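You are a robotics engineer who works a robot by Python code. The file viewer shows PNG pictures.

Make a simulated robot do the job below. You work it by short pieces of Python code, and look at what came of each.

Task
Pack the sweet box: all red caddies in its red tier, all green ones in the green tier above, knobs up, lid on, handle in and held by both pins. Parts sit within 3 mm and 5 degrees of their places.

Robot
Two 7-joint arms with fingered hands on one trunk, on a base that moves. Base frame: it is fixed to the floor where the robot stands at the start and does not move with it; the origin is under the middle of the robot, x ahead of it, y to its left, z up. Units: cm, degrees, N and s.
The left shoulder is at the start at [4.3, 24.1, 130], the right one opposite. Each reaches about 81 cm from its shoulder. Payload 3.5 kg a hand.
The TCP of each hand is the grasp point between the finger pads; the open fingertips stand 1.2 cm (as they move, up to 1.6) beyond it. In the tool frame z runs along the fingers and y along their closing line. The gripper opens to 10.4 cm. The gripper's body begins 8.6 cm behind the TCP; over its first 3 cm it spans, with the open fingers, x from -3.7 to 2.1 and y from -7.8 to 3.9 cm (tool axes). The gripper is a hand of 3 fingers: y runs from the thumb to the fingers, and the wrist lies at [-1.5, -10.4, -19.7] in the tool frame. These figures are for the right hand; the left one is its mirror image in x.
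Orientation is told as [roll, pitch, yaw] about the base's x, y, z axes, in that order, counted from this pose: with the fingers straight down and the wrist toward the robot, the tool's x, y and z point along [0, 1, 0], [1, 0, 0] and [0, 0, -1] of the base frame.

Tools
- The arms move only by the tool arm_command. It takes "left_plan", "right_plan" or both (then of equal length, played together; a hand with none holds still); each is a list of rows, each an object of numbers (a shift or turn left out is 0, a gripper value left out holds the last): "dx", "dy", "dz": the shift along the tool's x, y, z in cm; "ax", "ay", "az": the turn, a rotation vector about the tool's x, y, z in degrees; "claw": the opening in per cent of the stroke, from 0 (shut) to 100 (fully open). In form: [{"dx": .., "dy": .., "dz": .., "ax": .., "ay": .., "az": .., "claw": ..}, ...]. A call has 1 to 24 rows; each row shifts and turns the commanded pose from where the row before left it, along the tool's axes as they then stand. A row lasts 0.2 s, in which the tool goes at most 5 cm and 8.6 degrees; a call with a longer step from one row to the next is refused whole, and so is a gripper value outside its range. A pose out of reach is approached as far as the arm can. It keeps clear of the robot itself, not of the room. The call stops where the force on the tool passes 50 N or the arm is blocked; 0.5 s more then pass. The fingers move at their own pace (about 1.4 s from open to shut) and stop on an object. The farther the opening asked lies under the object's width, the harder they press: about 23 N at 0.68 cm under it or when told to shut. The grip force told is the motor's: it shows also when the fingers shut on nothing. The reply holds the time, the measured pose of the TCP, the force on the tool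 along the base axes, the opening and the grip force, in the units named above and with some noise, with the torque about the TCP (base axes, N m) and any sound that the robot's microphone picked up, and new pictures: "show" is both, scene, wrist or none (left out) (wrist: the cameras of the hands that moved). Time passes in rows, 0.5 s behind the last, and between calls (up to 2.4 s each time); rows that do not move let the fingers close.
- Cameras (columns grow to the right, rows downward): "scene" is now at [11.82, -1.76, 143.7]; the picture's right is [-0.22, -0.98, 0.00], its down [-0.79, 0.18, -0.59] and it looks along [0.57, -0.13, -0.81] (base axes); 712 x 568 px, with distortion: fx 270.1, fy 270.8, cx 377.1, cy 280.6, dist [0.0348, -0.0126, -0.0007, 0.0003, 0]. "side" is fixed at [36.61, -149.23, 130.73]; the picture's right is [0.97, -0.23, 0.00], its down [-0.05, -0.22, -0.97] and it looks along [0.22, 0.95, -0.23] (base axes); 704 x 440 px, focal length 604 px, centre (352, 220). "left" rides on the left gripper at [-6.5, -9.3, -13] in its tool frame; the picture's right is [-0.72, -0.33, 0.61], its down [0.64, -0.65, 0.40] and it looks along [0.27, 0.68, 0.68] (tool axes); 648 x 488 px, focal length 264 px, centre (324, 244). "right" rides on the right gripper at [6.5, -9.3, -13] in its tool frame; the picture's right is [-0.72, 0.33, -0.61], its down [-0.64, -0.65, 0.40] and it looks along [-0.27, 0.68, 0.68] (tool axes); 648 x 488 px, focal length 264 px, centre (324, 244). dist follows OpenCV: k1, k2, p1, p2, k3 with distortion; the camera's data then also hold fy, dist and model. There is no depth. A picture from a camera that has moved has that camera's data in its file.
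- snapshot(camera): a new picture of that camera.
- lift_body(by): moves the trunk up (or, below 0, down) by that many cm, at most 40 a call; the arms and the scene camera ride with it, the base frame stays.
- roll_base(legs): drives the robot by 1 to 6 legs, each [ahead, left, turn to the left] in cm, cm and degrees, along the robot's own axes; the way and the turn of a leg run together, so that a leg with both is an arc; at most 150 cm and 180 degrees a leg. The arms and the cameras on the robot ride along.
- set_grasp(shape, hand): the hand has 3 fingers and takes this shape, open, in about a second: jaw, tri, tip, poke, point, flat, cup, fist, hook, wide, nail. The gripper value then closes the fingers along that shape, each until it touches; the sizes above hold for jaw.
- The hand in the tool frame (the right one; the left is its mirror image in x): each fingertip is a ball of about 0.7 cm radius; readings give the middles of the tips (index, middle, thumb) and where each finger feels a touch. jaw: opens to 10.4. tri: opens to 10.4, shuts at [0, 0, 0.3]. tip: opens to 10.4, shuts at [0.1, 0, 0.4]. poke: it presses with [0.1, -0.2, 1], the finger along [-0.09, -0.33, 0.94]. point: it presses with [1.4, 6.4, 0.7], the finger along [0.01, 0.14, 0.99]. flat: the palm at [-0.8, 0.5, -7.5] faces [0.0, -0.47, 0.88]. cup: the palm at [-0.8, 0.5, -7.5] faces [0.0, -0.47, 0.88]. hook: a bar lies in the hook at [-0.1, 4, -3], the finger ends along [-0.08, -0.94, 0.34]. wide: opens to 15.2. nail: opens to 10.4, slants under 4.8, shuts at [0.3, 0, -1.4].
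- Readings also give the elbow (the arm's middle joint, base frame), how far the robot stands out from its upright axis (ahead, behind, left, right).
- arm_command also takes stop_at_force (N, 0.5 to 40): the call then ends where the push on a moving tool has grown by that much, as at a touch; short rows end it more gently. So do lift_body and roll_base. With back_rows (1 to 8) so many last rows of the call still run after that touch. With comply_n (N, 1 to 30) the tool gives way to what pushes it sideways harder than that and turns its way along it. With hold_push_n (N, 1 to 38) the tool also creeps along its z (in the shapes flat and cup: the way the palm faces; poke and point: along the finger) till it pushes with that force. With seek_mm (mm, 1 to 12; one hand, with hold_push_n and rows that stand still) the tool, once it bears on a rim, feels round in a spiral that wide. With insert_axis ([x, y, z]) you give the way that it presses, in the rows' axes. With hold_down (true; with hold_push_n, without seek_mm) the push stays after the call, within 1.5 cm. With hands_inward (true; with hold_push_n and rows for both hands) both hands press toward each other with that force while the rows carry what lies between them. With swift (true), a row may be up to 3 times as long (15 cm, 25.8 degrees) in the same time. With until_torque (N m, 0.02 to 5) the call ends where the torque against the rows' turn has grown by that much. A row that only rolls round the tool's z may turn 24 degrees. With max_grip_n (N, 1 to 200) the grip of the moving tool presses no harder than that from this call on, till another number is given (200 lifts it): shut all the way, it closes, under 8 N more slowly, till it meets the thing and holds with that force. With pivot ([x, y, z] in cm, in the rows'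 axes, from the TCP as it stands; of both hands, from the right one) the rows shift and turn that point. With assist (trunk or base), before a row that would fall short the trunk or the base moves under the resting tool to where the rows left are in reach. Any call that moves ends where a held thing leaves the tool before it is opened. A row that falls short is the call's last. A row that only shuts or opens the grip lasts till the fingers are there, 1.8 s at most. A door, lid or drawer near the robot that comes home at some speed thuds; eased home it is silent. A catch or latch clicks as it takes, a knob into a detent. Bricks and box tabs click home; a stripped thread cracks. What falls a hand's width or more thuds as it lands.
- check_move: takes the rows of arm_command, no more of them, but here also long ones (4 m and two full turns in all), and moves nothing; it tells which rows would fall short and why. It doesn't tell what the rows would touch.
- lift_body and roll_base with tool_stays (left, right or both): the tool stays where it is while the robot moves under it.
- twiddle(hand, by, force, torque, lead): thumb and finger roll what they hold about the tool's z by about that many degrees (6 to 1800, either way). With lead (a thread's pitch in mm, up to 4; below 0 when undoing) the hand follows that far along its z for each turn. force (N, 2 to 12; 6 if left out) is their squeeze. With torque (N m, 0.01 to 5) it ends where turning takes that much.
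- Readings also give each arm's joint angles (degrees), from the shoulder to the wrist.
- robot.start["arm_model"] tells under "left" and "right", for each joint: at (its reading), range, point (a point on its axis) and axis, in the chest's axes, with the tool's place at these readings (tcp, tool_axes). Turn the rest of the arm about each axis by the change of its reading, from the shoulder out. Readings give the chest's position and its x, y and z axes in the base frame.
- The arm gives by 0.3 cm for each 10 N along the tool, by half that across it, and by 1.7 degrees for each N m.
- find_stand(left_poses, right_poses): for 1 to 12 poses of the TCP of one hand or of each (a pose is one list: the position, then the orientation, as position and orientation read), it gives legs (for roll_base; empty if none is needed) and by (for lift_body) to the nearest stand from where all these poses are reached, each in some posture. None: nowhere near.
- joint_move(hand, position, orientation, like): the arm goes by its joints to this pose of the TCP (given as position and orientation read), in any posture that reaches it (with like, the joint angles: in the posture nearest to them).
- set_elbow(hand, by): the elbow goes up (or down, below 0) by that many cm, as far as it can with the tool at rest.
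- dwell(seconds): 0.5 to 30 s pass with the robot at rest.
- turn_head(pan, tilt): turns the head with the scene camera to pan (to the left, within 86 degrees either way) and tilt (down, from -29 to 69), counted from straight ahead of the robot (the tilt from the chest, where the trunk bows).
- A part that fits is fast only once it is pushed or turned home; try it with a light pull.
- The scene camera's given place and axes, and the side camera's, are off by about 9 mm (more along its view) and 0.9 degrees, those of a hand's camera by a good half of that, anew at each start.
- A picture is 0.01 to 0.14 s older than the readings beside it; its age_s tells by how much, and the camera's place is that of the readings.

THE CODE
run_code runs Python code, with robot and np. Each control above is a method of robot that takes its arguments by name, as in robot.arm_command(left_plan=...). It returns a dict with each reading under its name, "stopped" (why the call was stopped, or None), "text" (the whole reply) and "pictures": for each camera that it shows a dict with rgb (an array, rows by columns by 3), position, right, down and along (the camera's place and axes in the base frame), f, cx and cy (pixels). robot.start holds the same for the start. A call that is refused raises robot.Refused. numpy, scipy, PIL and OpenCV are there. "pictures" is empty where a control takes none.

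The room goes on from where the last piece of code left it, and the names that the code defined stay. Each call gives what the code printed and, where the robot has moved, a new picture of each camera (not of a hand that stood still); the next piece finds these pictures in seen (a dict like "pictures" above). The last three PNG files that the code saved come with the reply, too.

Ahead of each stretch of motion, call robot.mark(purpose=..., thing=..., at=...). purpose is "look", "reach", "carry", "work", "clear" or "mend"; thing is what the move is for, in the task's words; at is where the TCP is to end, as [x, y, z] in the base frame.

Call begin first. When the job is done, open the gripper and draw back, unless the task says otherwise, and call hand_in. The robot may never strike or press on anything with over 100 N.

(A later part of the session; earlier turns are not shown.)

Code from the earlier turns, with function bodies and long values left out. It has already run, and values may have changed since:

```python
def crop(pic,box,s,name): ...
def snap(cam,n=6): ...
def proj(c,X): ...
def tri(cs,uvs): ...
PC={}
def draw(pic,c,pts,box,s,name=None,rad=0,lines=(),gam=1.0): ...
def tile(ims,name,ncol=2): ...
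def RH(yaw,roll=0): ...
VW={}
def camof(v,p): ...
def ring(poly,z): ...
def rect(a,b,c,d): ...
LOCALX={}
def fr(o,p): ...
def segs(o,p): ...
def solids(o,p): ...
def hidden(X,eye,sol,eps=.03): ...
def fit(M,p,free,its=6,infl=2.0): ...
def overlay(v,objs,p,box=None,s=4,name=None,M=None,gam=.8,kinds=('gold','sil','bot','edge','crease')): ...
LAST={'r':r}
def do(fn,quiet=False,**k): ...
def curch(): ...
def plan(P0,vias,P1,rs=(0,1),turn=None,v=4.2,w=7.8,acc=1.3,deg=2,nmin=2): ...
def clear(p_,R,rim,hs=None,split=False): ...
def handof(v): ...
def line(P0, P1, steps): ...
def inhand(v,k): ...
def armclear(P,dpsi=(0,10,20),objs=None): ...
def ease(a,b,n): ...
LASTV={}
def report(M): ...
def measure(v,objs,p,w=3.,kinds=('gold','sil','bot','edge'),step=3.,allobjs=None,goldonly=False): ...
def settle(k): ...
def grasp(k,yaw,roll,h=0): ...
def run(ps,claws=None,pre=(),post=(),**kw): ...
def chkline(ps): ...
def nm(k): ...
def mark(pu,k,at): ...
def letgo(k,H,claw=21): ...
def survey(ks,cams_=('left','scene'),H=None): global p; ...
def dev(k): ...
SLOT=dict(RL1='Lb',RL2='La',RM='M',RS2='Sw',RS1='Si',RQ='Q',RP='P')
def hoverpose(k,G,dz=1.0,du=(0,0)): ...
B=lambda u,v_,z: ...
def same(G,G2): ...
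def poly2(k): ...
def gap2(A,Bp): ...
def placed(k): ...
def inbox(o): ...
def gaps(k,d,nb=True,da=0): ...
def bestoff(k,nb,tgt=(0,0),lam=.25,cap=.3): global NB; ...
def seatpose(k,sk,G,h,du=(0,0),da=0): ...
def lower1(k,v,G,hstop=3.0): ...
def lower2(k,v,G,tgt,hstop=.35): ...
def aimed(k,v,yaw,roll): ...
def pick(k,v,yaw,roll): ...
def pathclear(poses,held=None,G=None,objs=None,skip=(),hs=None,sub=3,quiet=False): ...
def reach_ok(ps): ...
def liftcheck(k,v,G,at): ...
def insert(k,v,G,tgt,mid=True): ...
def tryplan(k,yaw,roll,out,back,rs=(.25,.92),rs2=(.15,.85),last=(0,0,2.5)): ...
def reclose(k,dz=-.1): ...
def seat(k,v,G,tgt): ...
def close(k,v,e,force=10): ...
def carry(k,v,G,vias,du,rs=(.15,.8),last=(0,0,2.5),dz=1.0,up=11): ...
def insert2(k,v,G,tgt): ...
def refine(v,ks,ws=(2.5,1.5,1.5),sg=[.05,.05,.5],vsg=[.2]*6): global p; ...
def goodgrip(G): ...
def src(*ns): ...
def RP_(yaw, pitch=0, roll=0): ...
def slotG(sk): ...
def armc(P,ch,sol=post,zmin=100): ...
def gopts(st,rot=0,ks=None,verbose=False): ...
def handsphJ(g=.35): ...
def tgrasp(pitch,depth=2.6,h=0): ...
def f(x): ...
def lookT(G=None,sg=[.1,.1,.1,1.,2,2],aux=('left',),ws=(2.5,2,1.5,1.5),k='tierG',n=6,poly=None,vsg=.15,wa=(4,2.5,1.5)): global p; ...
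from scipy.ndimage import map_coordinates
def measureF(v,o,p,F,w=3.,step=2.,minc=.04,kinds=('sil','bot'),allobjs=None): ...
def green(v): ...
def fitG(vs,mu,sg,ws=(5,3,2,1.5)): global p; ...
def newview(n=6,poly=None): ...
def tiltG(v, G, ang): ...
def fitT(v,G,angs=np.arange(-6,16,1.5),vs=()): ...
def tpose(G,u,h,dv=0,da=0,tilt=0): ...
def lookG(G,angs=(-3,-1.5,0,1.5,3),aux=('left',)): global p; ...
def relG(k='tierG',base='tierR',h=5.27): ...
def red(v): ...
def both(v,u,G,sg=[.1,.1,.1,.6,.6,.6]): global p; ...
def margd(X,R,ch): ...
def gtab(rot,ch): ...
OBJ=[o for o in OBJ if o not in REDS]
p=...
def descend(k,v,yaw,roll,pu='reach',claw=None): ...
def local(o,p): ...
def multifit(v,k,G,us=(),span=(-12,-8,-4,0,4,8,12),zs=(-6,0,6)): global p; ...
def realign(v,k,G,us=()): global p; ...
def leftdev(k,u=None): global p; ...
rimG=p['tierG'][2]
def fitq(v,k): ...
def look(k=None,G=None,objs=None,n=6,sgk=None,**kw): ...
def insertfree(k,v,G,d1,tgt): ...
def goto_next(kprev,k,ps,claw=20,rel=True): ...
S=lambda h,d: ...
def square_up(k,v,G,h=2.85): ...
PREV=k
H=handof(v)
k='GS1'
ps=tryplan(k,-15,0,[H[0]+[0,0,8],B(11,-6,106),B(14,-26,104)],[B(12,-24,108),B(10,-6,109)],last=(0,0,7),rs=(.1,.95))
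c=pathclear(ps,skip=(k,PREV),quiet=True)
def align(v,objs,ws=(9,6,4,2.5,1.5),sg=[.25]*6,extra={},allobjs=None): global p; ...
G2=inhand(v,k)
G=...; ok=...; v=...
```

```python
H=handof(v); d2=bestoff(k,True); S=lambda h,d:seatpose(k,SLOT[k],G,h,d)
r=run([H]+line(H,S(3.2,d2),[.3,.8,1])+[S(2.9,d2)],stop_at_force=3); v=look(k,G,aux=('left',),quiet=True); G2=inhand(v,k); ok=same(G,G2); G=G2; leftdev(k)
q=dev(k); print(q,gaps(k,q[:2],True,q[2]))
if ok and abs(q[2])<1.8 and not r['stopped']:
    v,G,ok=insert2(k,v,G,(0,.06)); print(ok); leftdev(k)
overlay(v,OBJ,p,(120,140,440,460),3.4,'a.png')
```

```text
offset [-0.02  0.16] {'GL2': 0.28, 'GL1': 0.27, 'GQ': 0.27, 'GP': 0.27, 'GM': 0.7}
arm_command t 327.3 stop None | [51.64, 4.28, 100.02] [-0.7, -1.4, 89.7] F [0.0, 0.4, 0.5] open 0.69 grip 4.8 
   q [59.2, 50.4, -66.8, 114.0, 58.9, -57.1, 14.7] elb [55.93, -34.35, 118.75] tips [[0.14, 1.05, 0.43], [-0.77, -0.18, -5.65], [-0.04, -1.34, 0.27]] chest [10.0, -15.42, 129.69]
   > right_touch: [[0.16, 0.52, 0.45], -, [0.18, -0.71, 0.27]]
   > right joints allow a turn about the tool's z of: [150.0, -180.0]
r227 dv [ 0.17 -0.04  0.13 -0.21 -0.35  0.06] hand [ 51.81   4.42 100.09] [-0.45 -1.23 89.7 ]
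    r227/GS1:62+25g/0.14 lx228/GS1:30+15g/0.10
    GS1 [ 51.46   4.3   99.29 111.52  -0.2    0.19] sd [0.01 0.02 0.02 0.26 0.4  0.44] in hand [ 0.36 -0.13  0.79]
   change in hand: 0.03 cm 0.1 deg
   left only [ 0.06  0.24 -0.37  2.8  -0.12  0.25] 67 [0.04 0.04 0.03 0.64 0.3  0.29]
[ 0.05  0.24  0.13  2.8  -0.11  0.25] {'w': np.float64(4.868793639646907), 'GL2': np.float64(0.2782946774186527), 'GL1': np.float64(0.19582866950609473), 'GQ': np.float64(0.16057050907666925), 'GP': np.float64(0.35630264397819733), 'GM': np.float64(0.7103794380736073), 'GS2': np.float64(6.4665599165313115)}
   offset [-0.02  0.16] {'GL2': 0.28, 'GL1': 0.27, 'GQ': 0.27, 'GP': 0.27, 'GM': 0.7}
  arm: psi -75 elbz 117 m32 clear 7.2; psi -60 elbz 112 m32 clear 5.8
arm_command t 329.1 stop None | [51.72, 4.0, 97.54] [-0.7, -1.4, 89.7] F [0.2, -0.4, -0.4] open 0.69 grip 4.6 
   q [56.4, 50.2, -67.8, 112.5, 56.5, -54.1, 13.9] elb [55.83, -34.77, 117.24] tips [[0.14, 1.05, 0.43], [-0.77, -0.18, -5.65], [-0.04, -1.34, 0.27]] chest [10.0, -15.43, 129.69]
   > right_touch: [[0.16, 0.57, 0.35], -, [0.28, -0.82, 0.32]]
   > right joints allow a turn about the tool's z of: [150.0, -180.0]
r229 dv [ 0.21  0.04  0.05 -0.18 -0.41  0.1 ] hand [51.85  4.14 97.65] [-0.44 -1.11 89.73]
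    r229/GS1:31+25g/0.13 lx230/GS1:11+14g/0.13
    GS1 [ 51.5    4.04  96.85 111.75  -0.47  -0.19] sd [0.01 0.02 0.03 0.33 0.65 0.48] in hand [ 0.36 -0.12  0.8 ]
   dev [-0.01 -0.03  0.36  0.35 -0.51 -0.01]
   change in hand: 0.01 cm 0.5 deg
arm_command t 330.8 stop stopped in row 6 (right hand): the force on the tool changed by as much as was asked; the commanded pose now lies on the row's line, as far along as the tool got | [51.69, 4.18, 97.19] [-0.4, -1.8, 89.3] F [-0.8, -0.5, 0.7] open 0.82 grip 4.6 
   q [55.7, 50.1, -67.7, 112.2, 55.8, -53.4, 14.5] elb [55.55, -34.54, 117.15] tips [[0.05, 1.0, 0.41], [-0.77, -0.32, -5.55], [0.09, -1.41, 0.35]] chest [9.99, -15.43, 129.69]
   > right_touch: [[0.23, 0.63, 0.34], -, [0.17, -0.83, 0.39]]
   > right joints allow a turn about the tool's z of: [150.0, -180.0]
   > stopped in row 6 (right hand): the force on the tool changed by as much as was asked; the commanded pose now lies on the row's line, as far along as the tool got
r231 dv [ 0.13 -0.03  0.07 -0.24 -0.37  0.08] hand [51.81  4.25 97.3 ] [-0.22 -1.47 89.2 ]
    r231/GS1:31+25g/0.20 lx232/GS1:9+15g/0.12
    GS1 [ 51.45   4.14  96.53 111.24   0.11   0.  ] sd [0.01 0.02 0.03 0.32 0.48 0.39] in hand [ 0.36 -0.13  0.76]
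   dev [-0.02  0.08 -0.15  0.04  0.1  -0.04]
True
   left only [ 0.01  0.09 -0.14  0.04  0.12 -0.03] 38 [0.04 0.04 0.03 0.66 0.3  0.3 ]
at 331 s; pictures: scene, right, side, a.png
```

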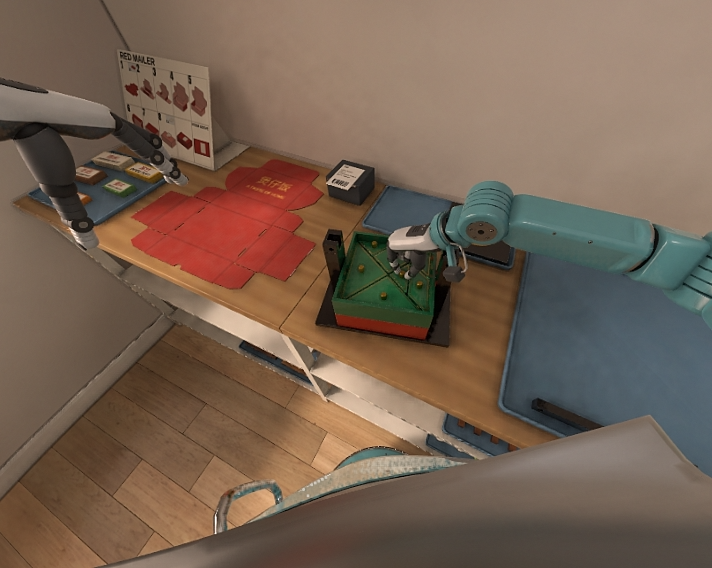

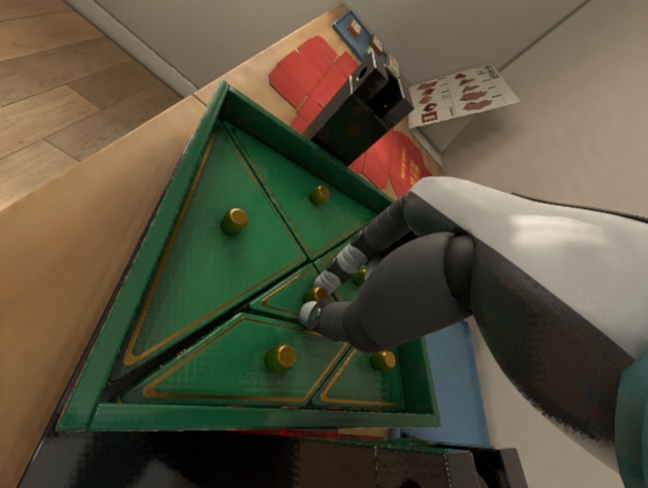

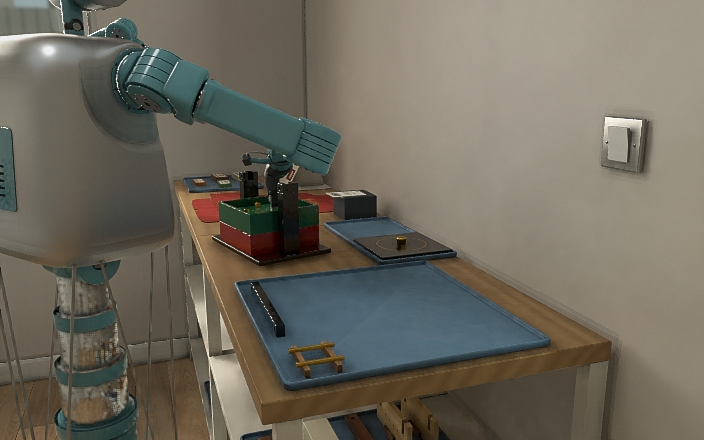

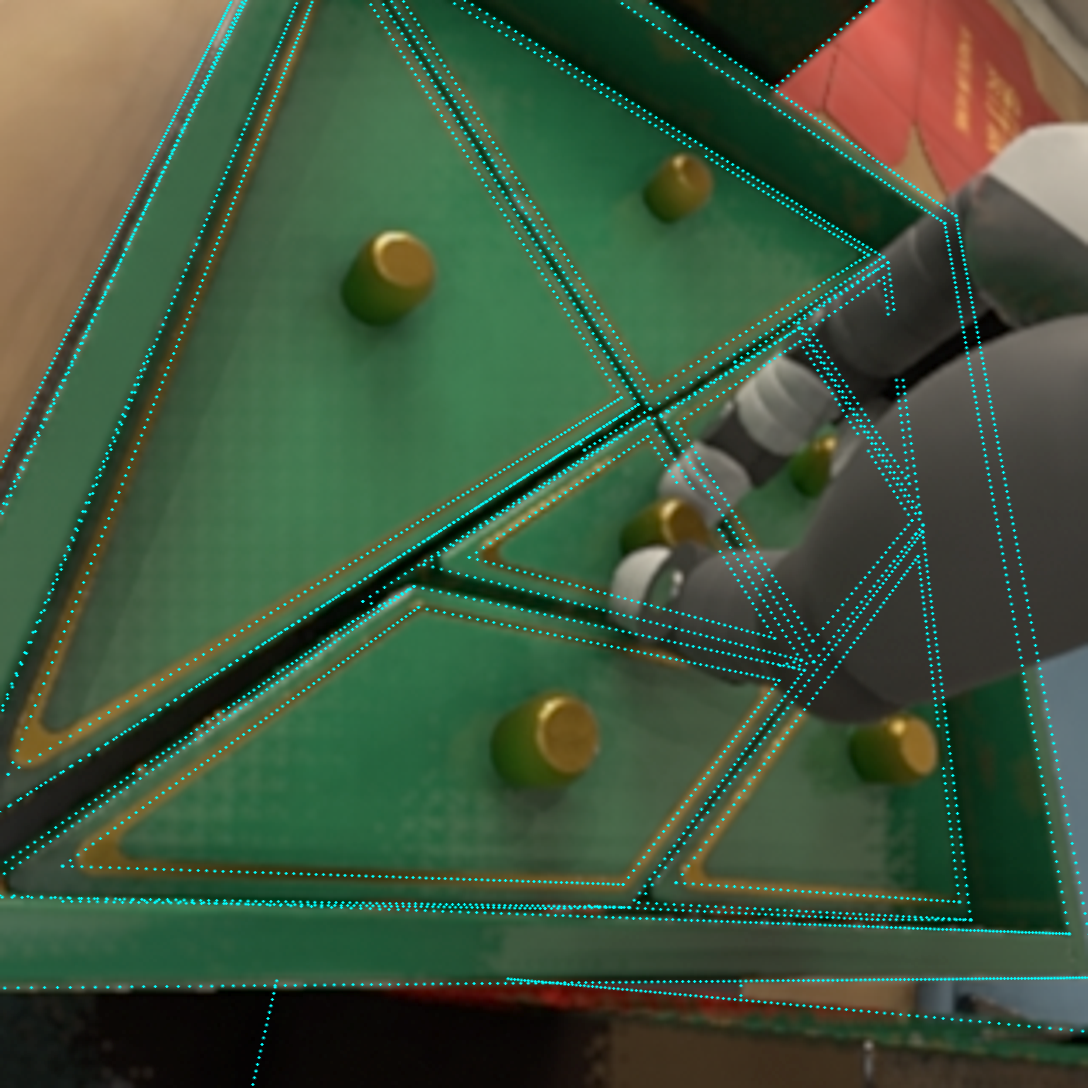

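```python
ims=[draw(VW['r168'].pic,camof('r168',p),[],(320,338,470,488),5,gam=.7),draw(VW['r111'].pic,camof('r111',p),[],(340,325,490,475),5,gam=.7),
draw(VW['r139'].pic,camof('r139',p),[],(390,300,500,450),5,gam=.7),draw(VW['lx132'].pic,camof('lx132',p),[],(400,10,550,130),5,gam=.7)]
tile(ims,'a.png'); sd_=snap('side',10); crop(sd_,(345,220,465,270),12,'b.png')
```

```text
at 331 s; pictures: a.png, b.png
```

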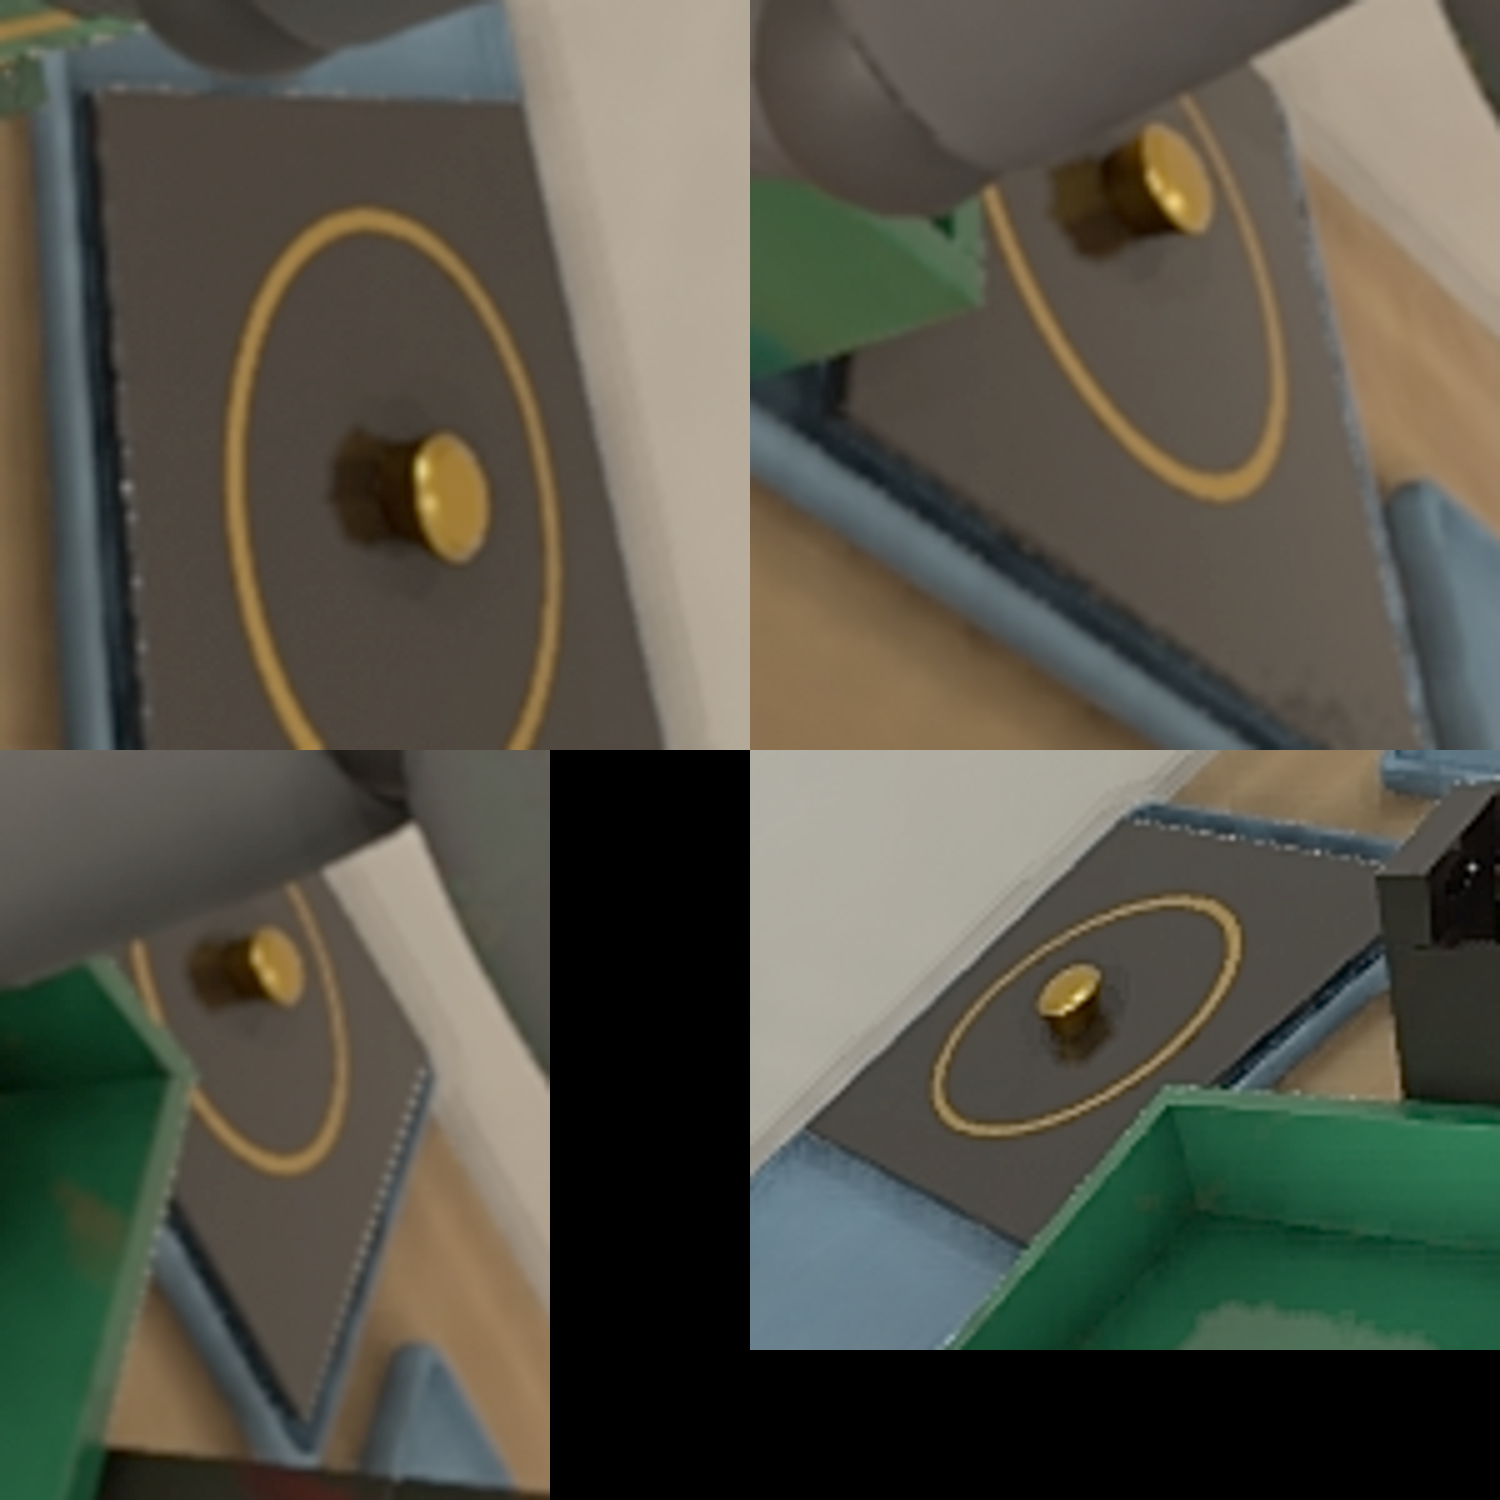

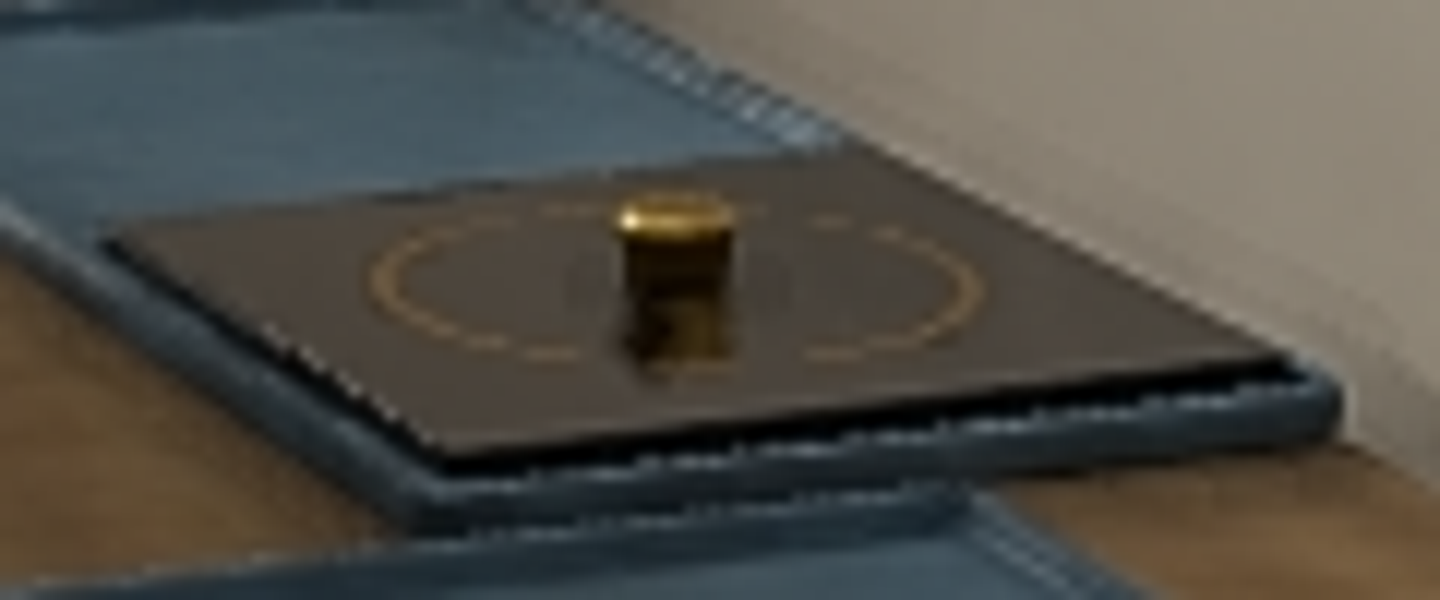

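```python
NR=48
def lidmodel(p):
    a,th,rr,rk,hk=p['ldim'][:5]; an=np.linspace(0,2*np.pi,NR,endpoint=False); C=np.c_[np.cos(an),np.sin(an)]/np.cos(np.pi/NR)
    return [(rect(-a,a,-a,a),-th,0)],np.r_[ring(rr*C,0),ring(rk*C,hk)],'own'
LOCALX['lid']=lidmodel
def goldness(v):
    f=VW[v].pic['rgbf']; return (f[...,0]*.6+f[...,1]*.4-f[...,2])/255
def measureC(v,o,p,idx,F,w=3,mode='line',minc=.06,ts=(.5,),ctr=None,usemask=True,allobjs=None,hide=True):
    V=VW[v]; c=camof(v,p); S=segs(o,p); I=np.repeat(idx,len(ts)); T=np.tile(ts,len(idx)); X=S[I,0]+(S[I,1]-S[I,0])*T[:,None]
    ok=((X-c['t'])@c['R'][:,2])>2
    if hide: ok&=~hidden(X,c['t'],[x for q in (allobjs or OBJ) for x in solids(q,p)])
    u=proj(c,X); d=proj(c,X+(S[I,1]-S[I,0])*1e-3)-u; d/=np.linalg.norm(d,axis=1)[:,None]; n=np.c_[d[:,1],-d[:,0]]
    n*=np.sign(((u-(u.mean(0) if ctr is None else proj(c,ctr)))*n).sum(1))[:,None]
    ex=4 if mode=='line' else 2; s=np.arange(-w-ex,w+ex+.01,.25); P_=u[:,None]+n[:,None]*s[None,:,None]-.5; Hh,Ww=F.shape
    ok&=(P_.min((1,2))>1)&(P_[...,0].max(1)<Ww-2)&(P_[...,1].max(1)<Hh-2); P_=np.nan_to_num(P_).clip(-9,2000)
    f=map_coordinates(F,[P_[...,1],P_[...,0]],order=1,mode='nearest')
    if usemask: ok&=map_coordinates(V.mask.astype(float),[P_[...,1],P_[...,0]],order=0,mode='nearest').max(1)<.5
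    out=[]
    for j in np.where(ok)[0]:
        if mode=='line':
            m=np.where(abs(s)<=w,f[j],-9).argmax(); base=max(f[j][:m+1].min(),f[j][m:].min()); pk=f[j,m]-base
            if pk<minc: continue
            a=m
            while a>0 and f[j,a]>base+.4*pk: a-=1
            b=m
            while b<len(s)-1 and f[j,b]>base+.4*pk: b+=1
            ww=np.clip(f[j,a:b+1]-base-.4*pk,0,None); x=(ww*s[a:b+1]).sum()/ww.sum()
        else:
            g=f[j,:-8]-f[j,8:]; sm=s[4:-4]; m=g.argmax()
            if g[m]<minc or abs(sm[m])>w: continue
            ww=np.clip(g-.5*g[m],0,None)*(abs(sm-sm[m])<1.8); x=(ww*sm).sum()/ww.sum()
        out.append((I[j],T[j],*(u[j]+n[j]*x),*n[j]))
    if not out: return []
    A=np.array(out); return [dict(v=v,o=o,I=A[:,0].astype(int),T=A[:,1],uv=A[:,2:4],n=A[:,4:6],sig=np.full(len(A),.3),K=np.array(['gold']*len(A)))]
c1=camof('r168',p); c2=camof('lx132',p); c3=camof('r111',p); c4=camof('r139',p)
kt=tri([c1,c2,c3,c4],[np.array([320+452/5,338+498/5]),np.array([400+(1070-750)/5,10+(990-750)/5]),np.array([340+(1175-750)/5,325+180/5]),np.array([390+276/5,300+(966-750)/5])]); print('knob top',kt)
cr=[tri([c1,c3],[np.array([320+97/5,338+94/5]),np.array([340+(848-750)/5,325+412/5])]),tri([c2,c4],[np.array([400+(1128-750)/5,10+(820-750)/5]),np.array([390+426/5,300+(1068-750)/5])]),tri([c1,c2],[np.array([320+522/5,338+102/5]),np.array([400+(806-750)/5,10+(1130-750)/5])])]; print(cr)
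```

```text
knob top [83.71 -3.97 89.86]
[array([72.82,  4.22, 88.31]), array([ 95.04, -12.79,  87.77]), array([91.91,  6.99, 88.29])]
at 331 s; pictures: none, as the robot has not moved
```

```python
p['lid']=np.array([83.7,-4.0,88.25,8.2]); p['ldim']=np.array([9.72,.6,6.2,1.15,1.6])
_solids0=solids
def solids(o,p):
    out=_solids0(o,p)
    if o.startswith('lid'):
        R,t=fr(o,p); a=np.radians(np.arange(0,360,45)); N=np.r_[np.c_[np.cos(a),np.sin(a),0*a],[[0,0,1],[0,0,-1]]]; d=np.r_[[1.05]*8,p['ldim'][4]-.02,0]; N=N@R.T; out=out+[(N,d+N@t)]
    return out
if 'lid' not in OBJ: OBJ.append('lid')
IR=np.arange(12,12+NR); IK=np.arange(12+NR,12+2*NR)
def lum(v): return VW[v].pic['rgbf'].mean(-1)/255
def measlid(u,q,w,o='lid',knob=False,edges=True):
    M=measureC(u,o,q,IR,goldness(u),w,ts=(.5,))
    if edges and w<3: M+=measure(u,[o],q,min(w,1.5),kinds=('sil','crease'),allobjs=OBJ)
    if knob: M+=measureC(u,o,q,IK[::2],goldness(u),min(w,2),'edge')
    return M
vs=['r168','r111','r139','lx132','r109','r117']
for w in (5,3,2,1.5):
    M=[m for u in vs for m in measlid(u,p,w,knob=w<2.5)]
    p,SD=fit(M,p,{'lid':(None,[.3,.3,.3,1]),'ldim':([9.72,.6,6.2,1.15,1.6],[.03,0,.5,.2,.3])})
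report(M); print(p['lid'],p['ldim'],SD)
KIND=('gold','sil','bot','edge','crease','own')
tile([overlay('r168',OBJ,p,(320,338,470,488),5,kinds=KIND),overlay('r111',OBJ,p,(340,325,490,475),5,kinds=KIND),overlay('r139',OBJ,p,(390,300,500,450),5,kinds=KIND),overlay('lx132',OBJ,p,(400,10,550,130),5,kinds=KIND)],'a.png')
```

```text
r168/lid:0+37g/0.22 r168/lid:80+0g/0.61 r168/lid:0+24g/0.28 r111/lid:0+23g/0.86 r111/lid:92+0g/0.26 r111/lid:0+12g/0.27 r139/lid:0+20g/0.23 r139/lid:49+0g/0.55 r139/lid:0+19g/0.69 lx132/lid:0+48g/0.16 lx132/lid:77+0g/0.25 lx132/lid:0+24g/0.30 r109/lid:19+0g/0.24 r117/lid:0+23g/0.07 r117/lid:83+0g/0.70 r117/lid:0+13g/0.58
[83.55 -3.9  88.56  8.01] [9.72 0.6  6.34 1.3  1.43] {'lid': array([0.03, 0.02, 0.02, 0.14]), 'ldim': array([0.01, 0.  , 0.01, 0.02, 0.02])}
at 331 s; pictures: a.png
```

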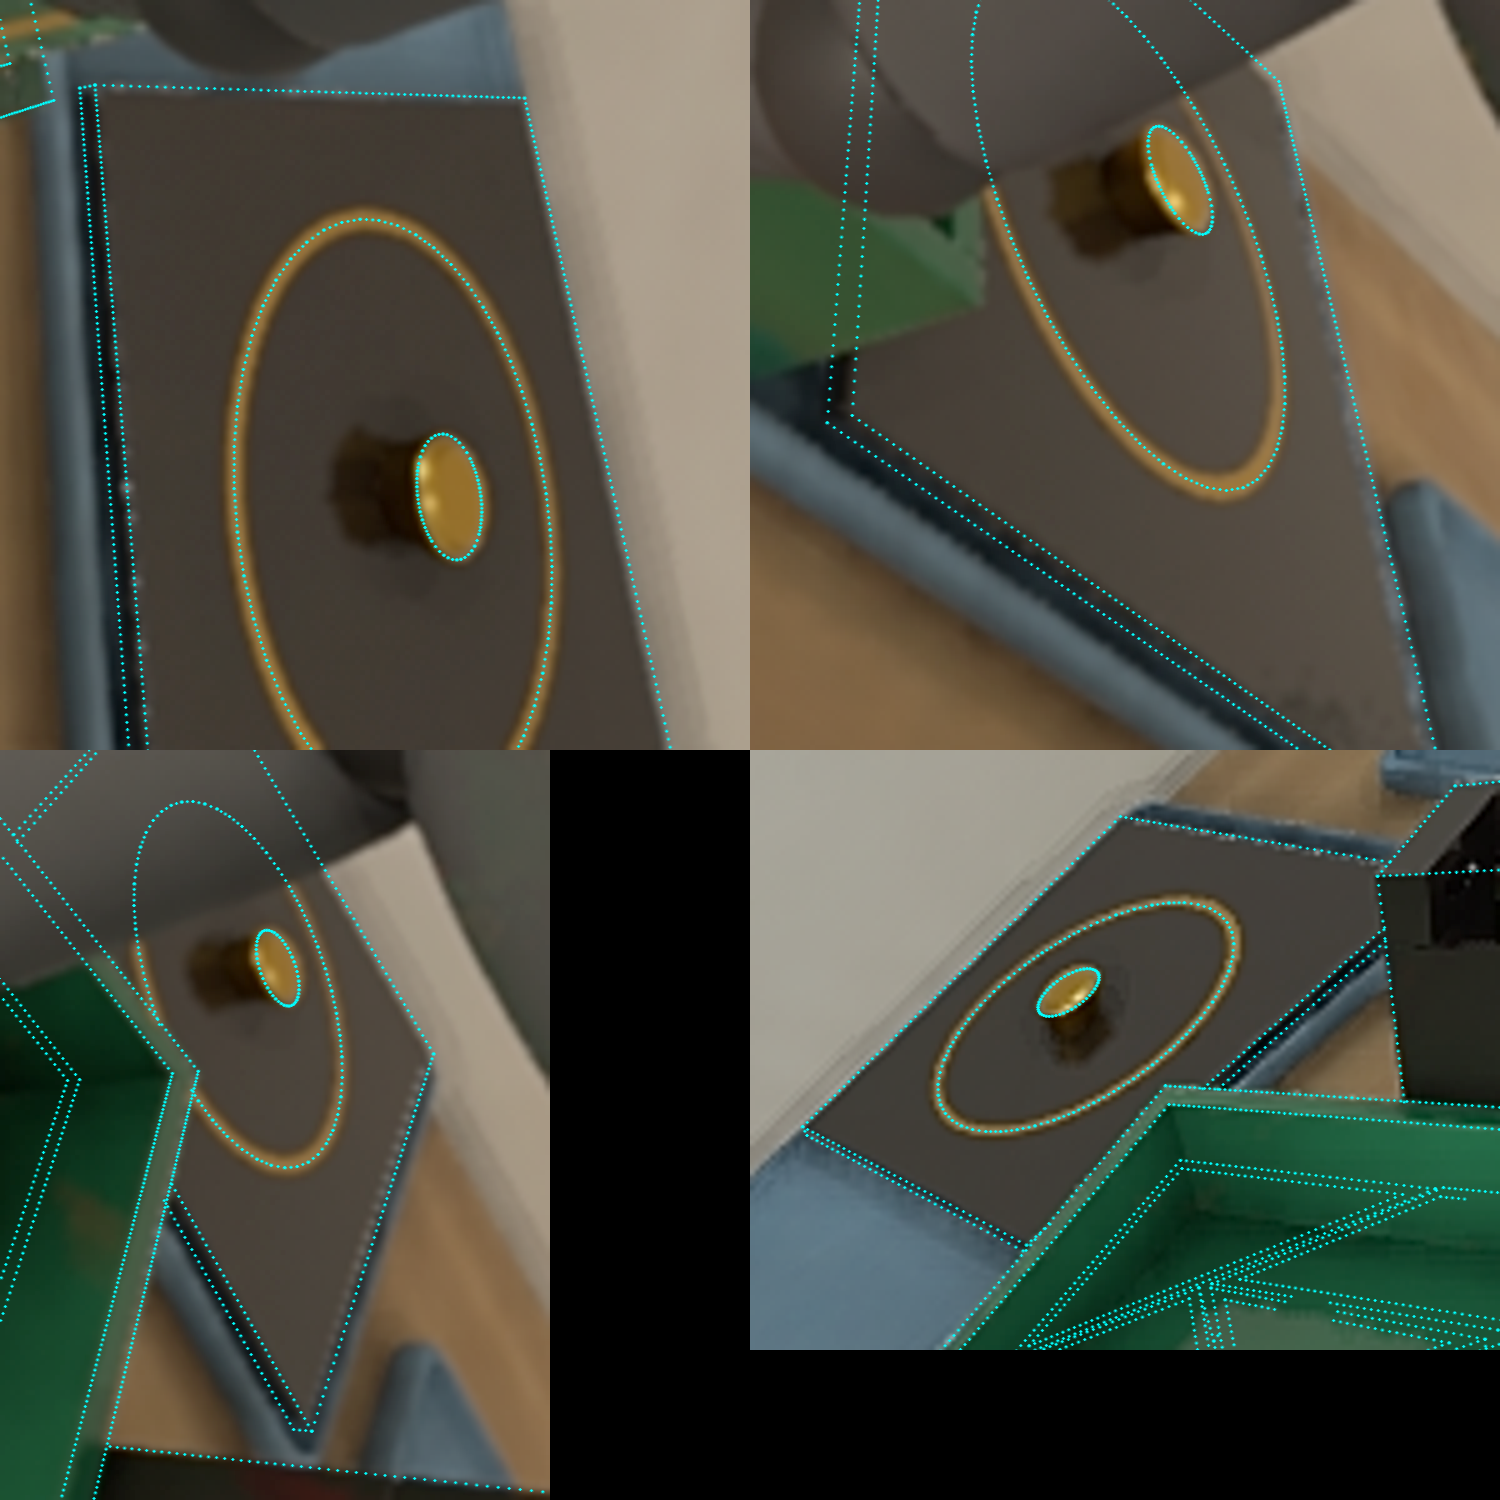

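```python
settle(k); H=handof(v); GREENS=[o for o in PC if o[0]=='G']
PINL=np.array([-.18,-.1,.38])
def lgrasp(yaw,h=0,hc=.42): R=RH(yaw); return fr('lid',p)[1]+[0,0,hc+h]-R@PINL,R
for y in (10,20,30,40,50): print(y,int(margd(*lgrasp(y),curch())),int(margd(lgrasp(y)[0]+[-5,0,20],RH(y),curch())),[int(margd(B(0,0,z),RH(y+13),curch())) for z in (109,100)],round(clear(B(0,0,100),RH(y+13),rimG,handsphJ(2)),1))
P1=lgrasp(35,4.0)
ps=plan(H,[H[0]+[0,0,8],B(10,-3,105),np.array([80,-3,102.])],P1,rs=(.15,.9),v=4.2,acc=1.3); print(len(ps)); c=pathclear(ps,skip=(k,)); ok=reach_ok(ps+[lgrasp(35)]); armclear(lgrasp(35),(-15,0,15),['stand','tierG'])
if ok and c[4:].min()>1.5:
    r=letgo(k,H,20); print(r['right_opening']); mark('reach','lid',lgrasp(35)[0]); r=run(ps,[23.2]*3+[40]*(len(ps)-4))
    survey(GREENS); overlay(LASTV['left'],OBJ,p,(380,0,648,290),4,'a.png'); crop(VW[LASTV['left']].pic,(400,60,648,270),5,'b.png')
```

```text
10 26 43 [18, 23] 5.6
20 27 47 [24, 28] 5.5
30 25 52 [23, 27] 5.4
40 22 57 [23, 26] 5.5
50 14 58 [23, 27] 5.6
15
  hand: -0.3 0.3 1.3 3.2 3.1 3.4 4.2 4.0 5.1 6.6 7.1 4.6 2.9 2.3 min GP
  arm: psi -91 elbz 119 m24 clear 10.2; psi -76 elbz 117 m24 clear 10.2; psi -61 elbz 115 m24 clear 10.1
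2.11
arm_command t 335.6 stop None | [83.47, -3.85, 93.44] [0.4, -0.5, 35.2] F [0.9, -0.3, -0.3] open 4.08 grip 0.0 
   q [60.8, 42.7, -58.4, 53.8, 54.5, -46.2, 20.1] elb [56.07, -30.59, 117.74] tips [[0.04, 2.8, 0.38], [-0.9, -0.37, -4.74], [-0.01, -2.92, 0.29]] chest [9.98, -15.44, 129.77]
   > right joints allow a turn about the tool's z of: [70.0, -30.0]
    lx233/GL2:54+51g/0.11 lx233/GL1:36+34g/0.17 lx233/GS1:23+24g/0.10 lx233/GQ:26+23g/0.15 lx233/GP:28+30g/0.14 lx233/GM:31+6g/0.14 lx233/GS2:8+6g/0.09 sx234/GL2:29+11g/0.28 sx234/GL1:32+11g/0.29 sx234/GS1:15+6g/0.21 sx234/GQ:12+0g/0.47 sx234/GP:23+22g/0.26 sx234/GM:17+6g/0.22 sx234/GS2:7+0g/0.26
    GL2 [-0.08  0.12  0.22 -0.   -0.    0.  ] sd [0.01 0.02 0.18]
    GL1 [ 0.02 -0.01  0.3  -0.   -0.    0.  ] sd [0.02 0.02 0.22]
    GS1 [ 0.    0.1  -0.79 -0.   -0.    0.  ] sd [0.03 0.02 0.51]
    GQ [ 0.17  0.06 -0.92 -0.   -0.    0.  ] sd [0.03 0.02 0.65]
    GP [ 0.14  0.01  0.71 -0.   -0.    0.  ] sd [0.03 0.02 0.28]
    GM [ 0.09  0.08 -0.42 -0.   -0.    0.  ] sd [0.04 0.04 0.71]
    GS2 [ 0.06  0.05 -0.08 -0.   -0.    0.  ] sd [0.06 0.04 1.04]
at 336 s; pictures: scene, right, side, a.png, b.png
```

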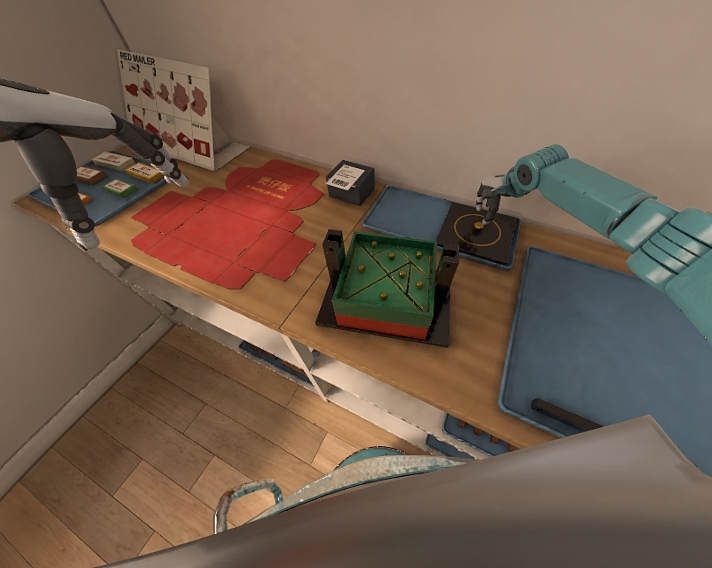

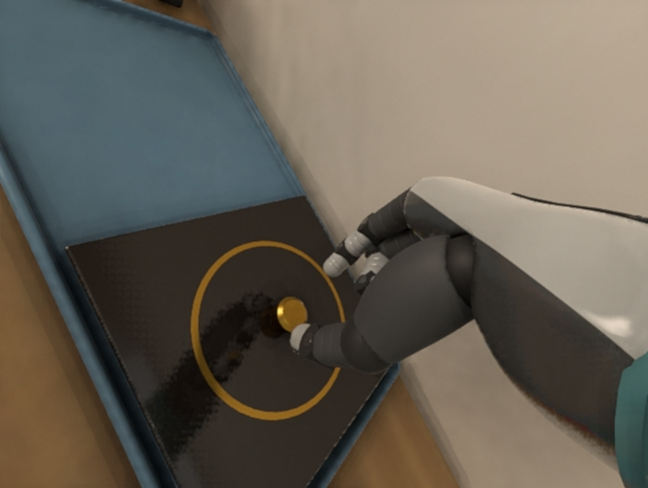

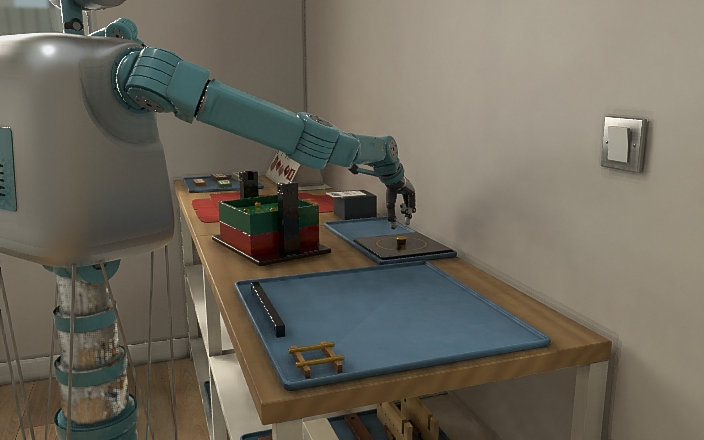

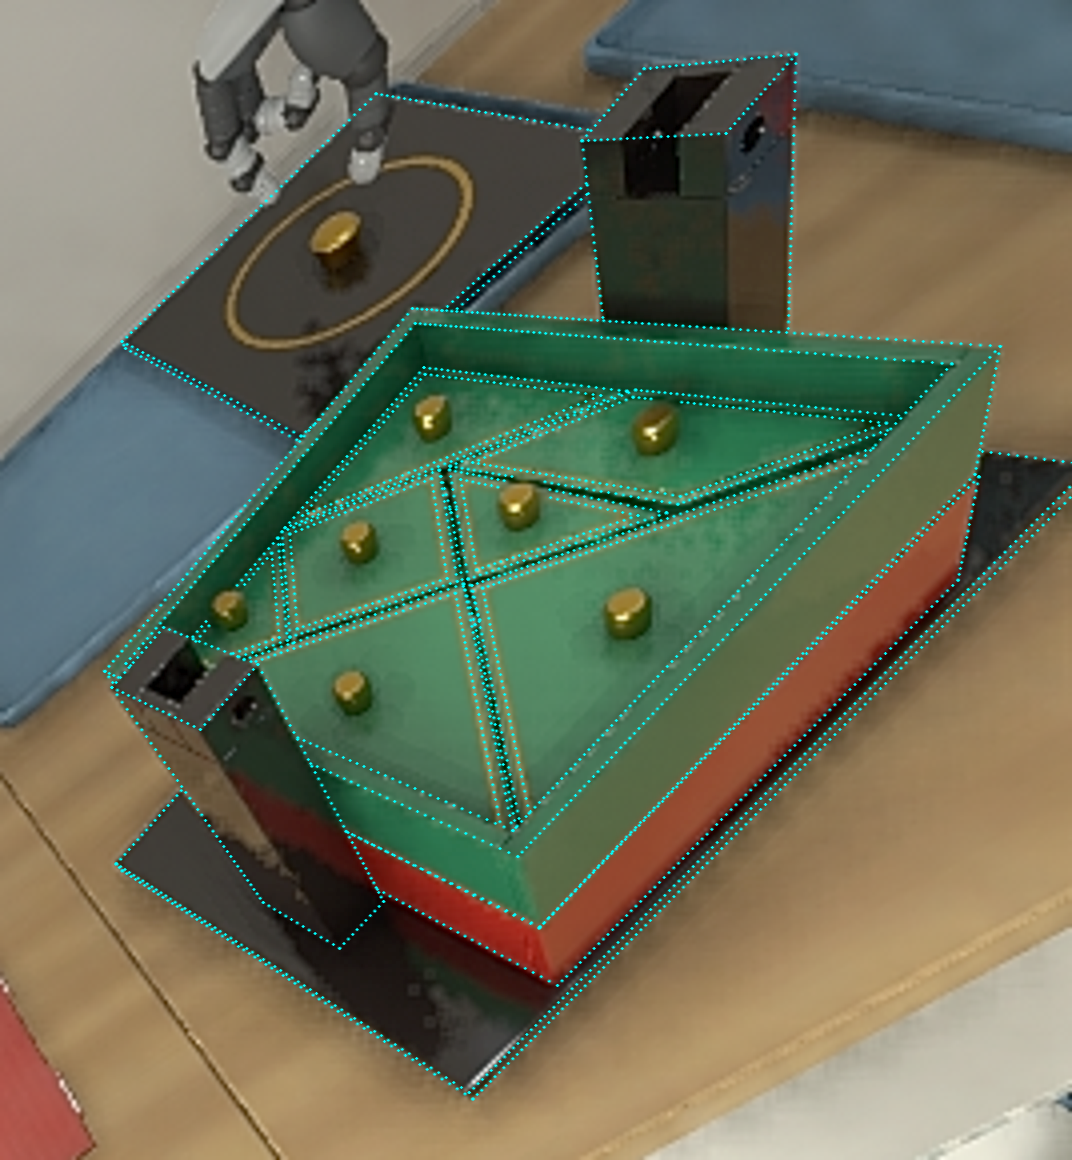

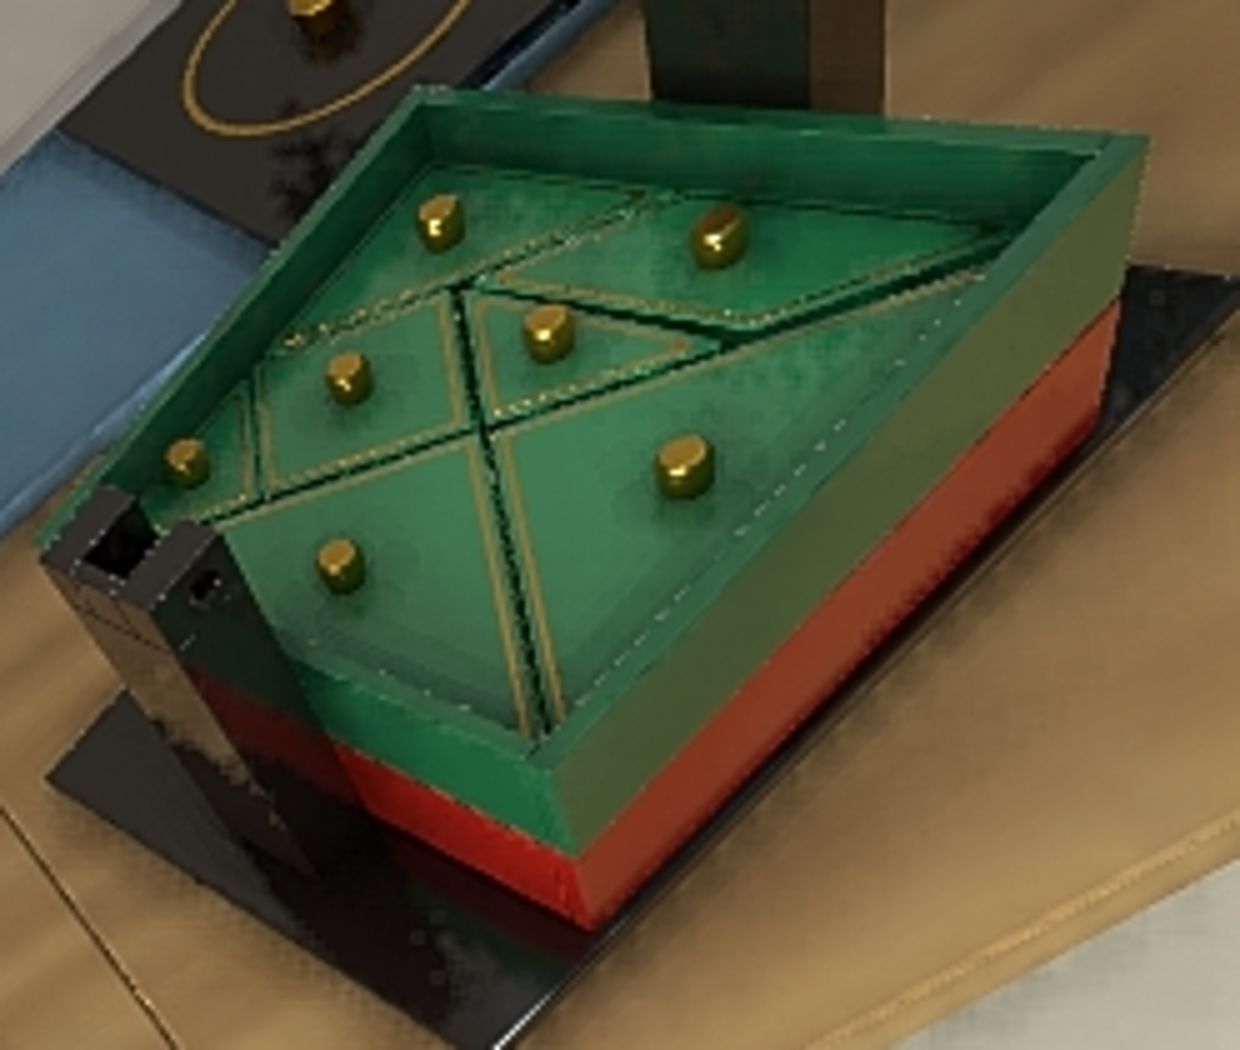

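```python
r=do('set_grasp',shape='jaw',hand='right'); HS=handsphJ(2.0)
v=newview(8); p['v_'+v]=np.array([.08,.02,.05,0,0,0]); vl=LASTV['left']; VL=[v]
for w in (7,5,3,2,1.5):
    M=measlid(v,p,w,knob=w<2.5)+([m for u in ('r168','lx132') for m in measlid(u,p,w,knob=w<2.5)] if w<3 else [])
    p,SD=fit(M,p,{'lid':(None,[.3,.3,.3,1]),'ldim':([9.72,.6,6.3,1.25,1.5],[.02,0,.2,.2,.3]),**({'v_'+u:(None,[.05,.05,.05,.1,.1,.1]) for u in ('r168','lx132')} if w<3 else {})})
report(M); print(p['lid'],p['ldim'],SD['lid']); overlay(v,OBJ,p,(40,170,440,488),3.5,'a.png',kinds=KIND); crop(VW[v].pic,(240,280,340,360),10,'b.png')
print(handof(v)[0]-lgrasp(35)[0])
```

```text
set_grasp t 336.5 stop None | [83.46, -3.85, 93.43] [0.3, -0.5, 35.2] F [0.8, 0.4, -0.8] open 9.99 grip 0.1 
   q [60.8, 42.8, -58.5, 53.9, 54.4, -46.3, 20.2] elb [56.07, -30.59, 117.74] tips [[0.46, 5.6, 0.44], [-1.13, 5.14, 0.49], [0.01, -5.91, 0.17]] chest [9.98, -15.44, 129.77]
    r235/lid:0+31g/0.35 r235/lid:165+0g/0.17 r235/lid:0+13g/0.13 r168/lid:0+37g/0.39 r168/lid:80+0g/0.43 r168/lid:0+24g/0.23 lx132/lid:0+48g/0.08 lx132/lid:74+0g/0.24 lx132/lid:0+24g/0.30
[83.62 -4.04 88.46  7.88] [9.72 0.6  6.37 1.29 1.45] [0.02 0.01 0.04 0.08]
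[-0.13 -0.02  4.35]
at 337 s; pictures: scene, right, side, a.png, b.png
```

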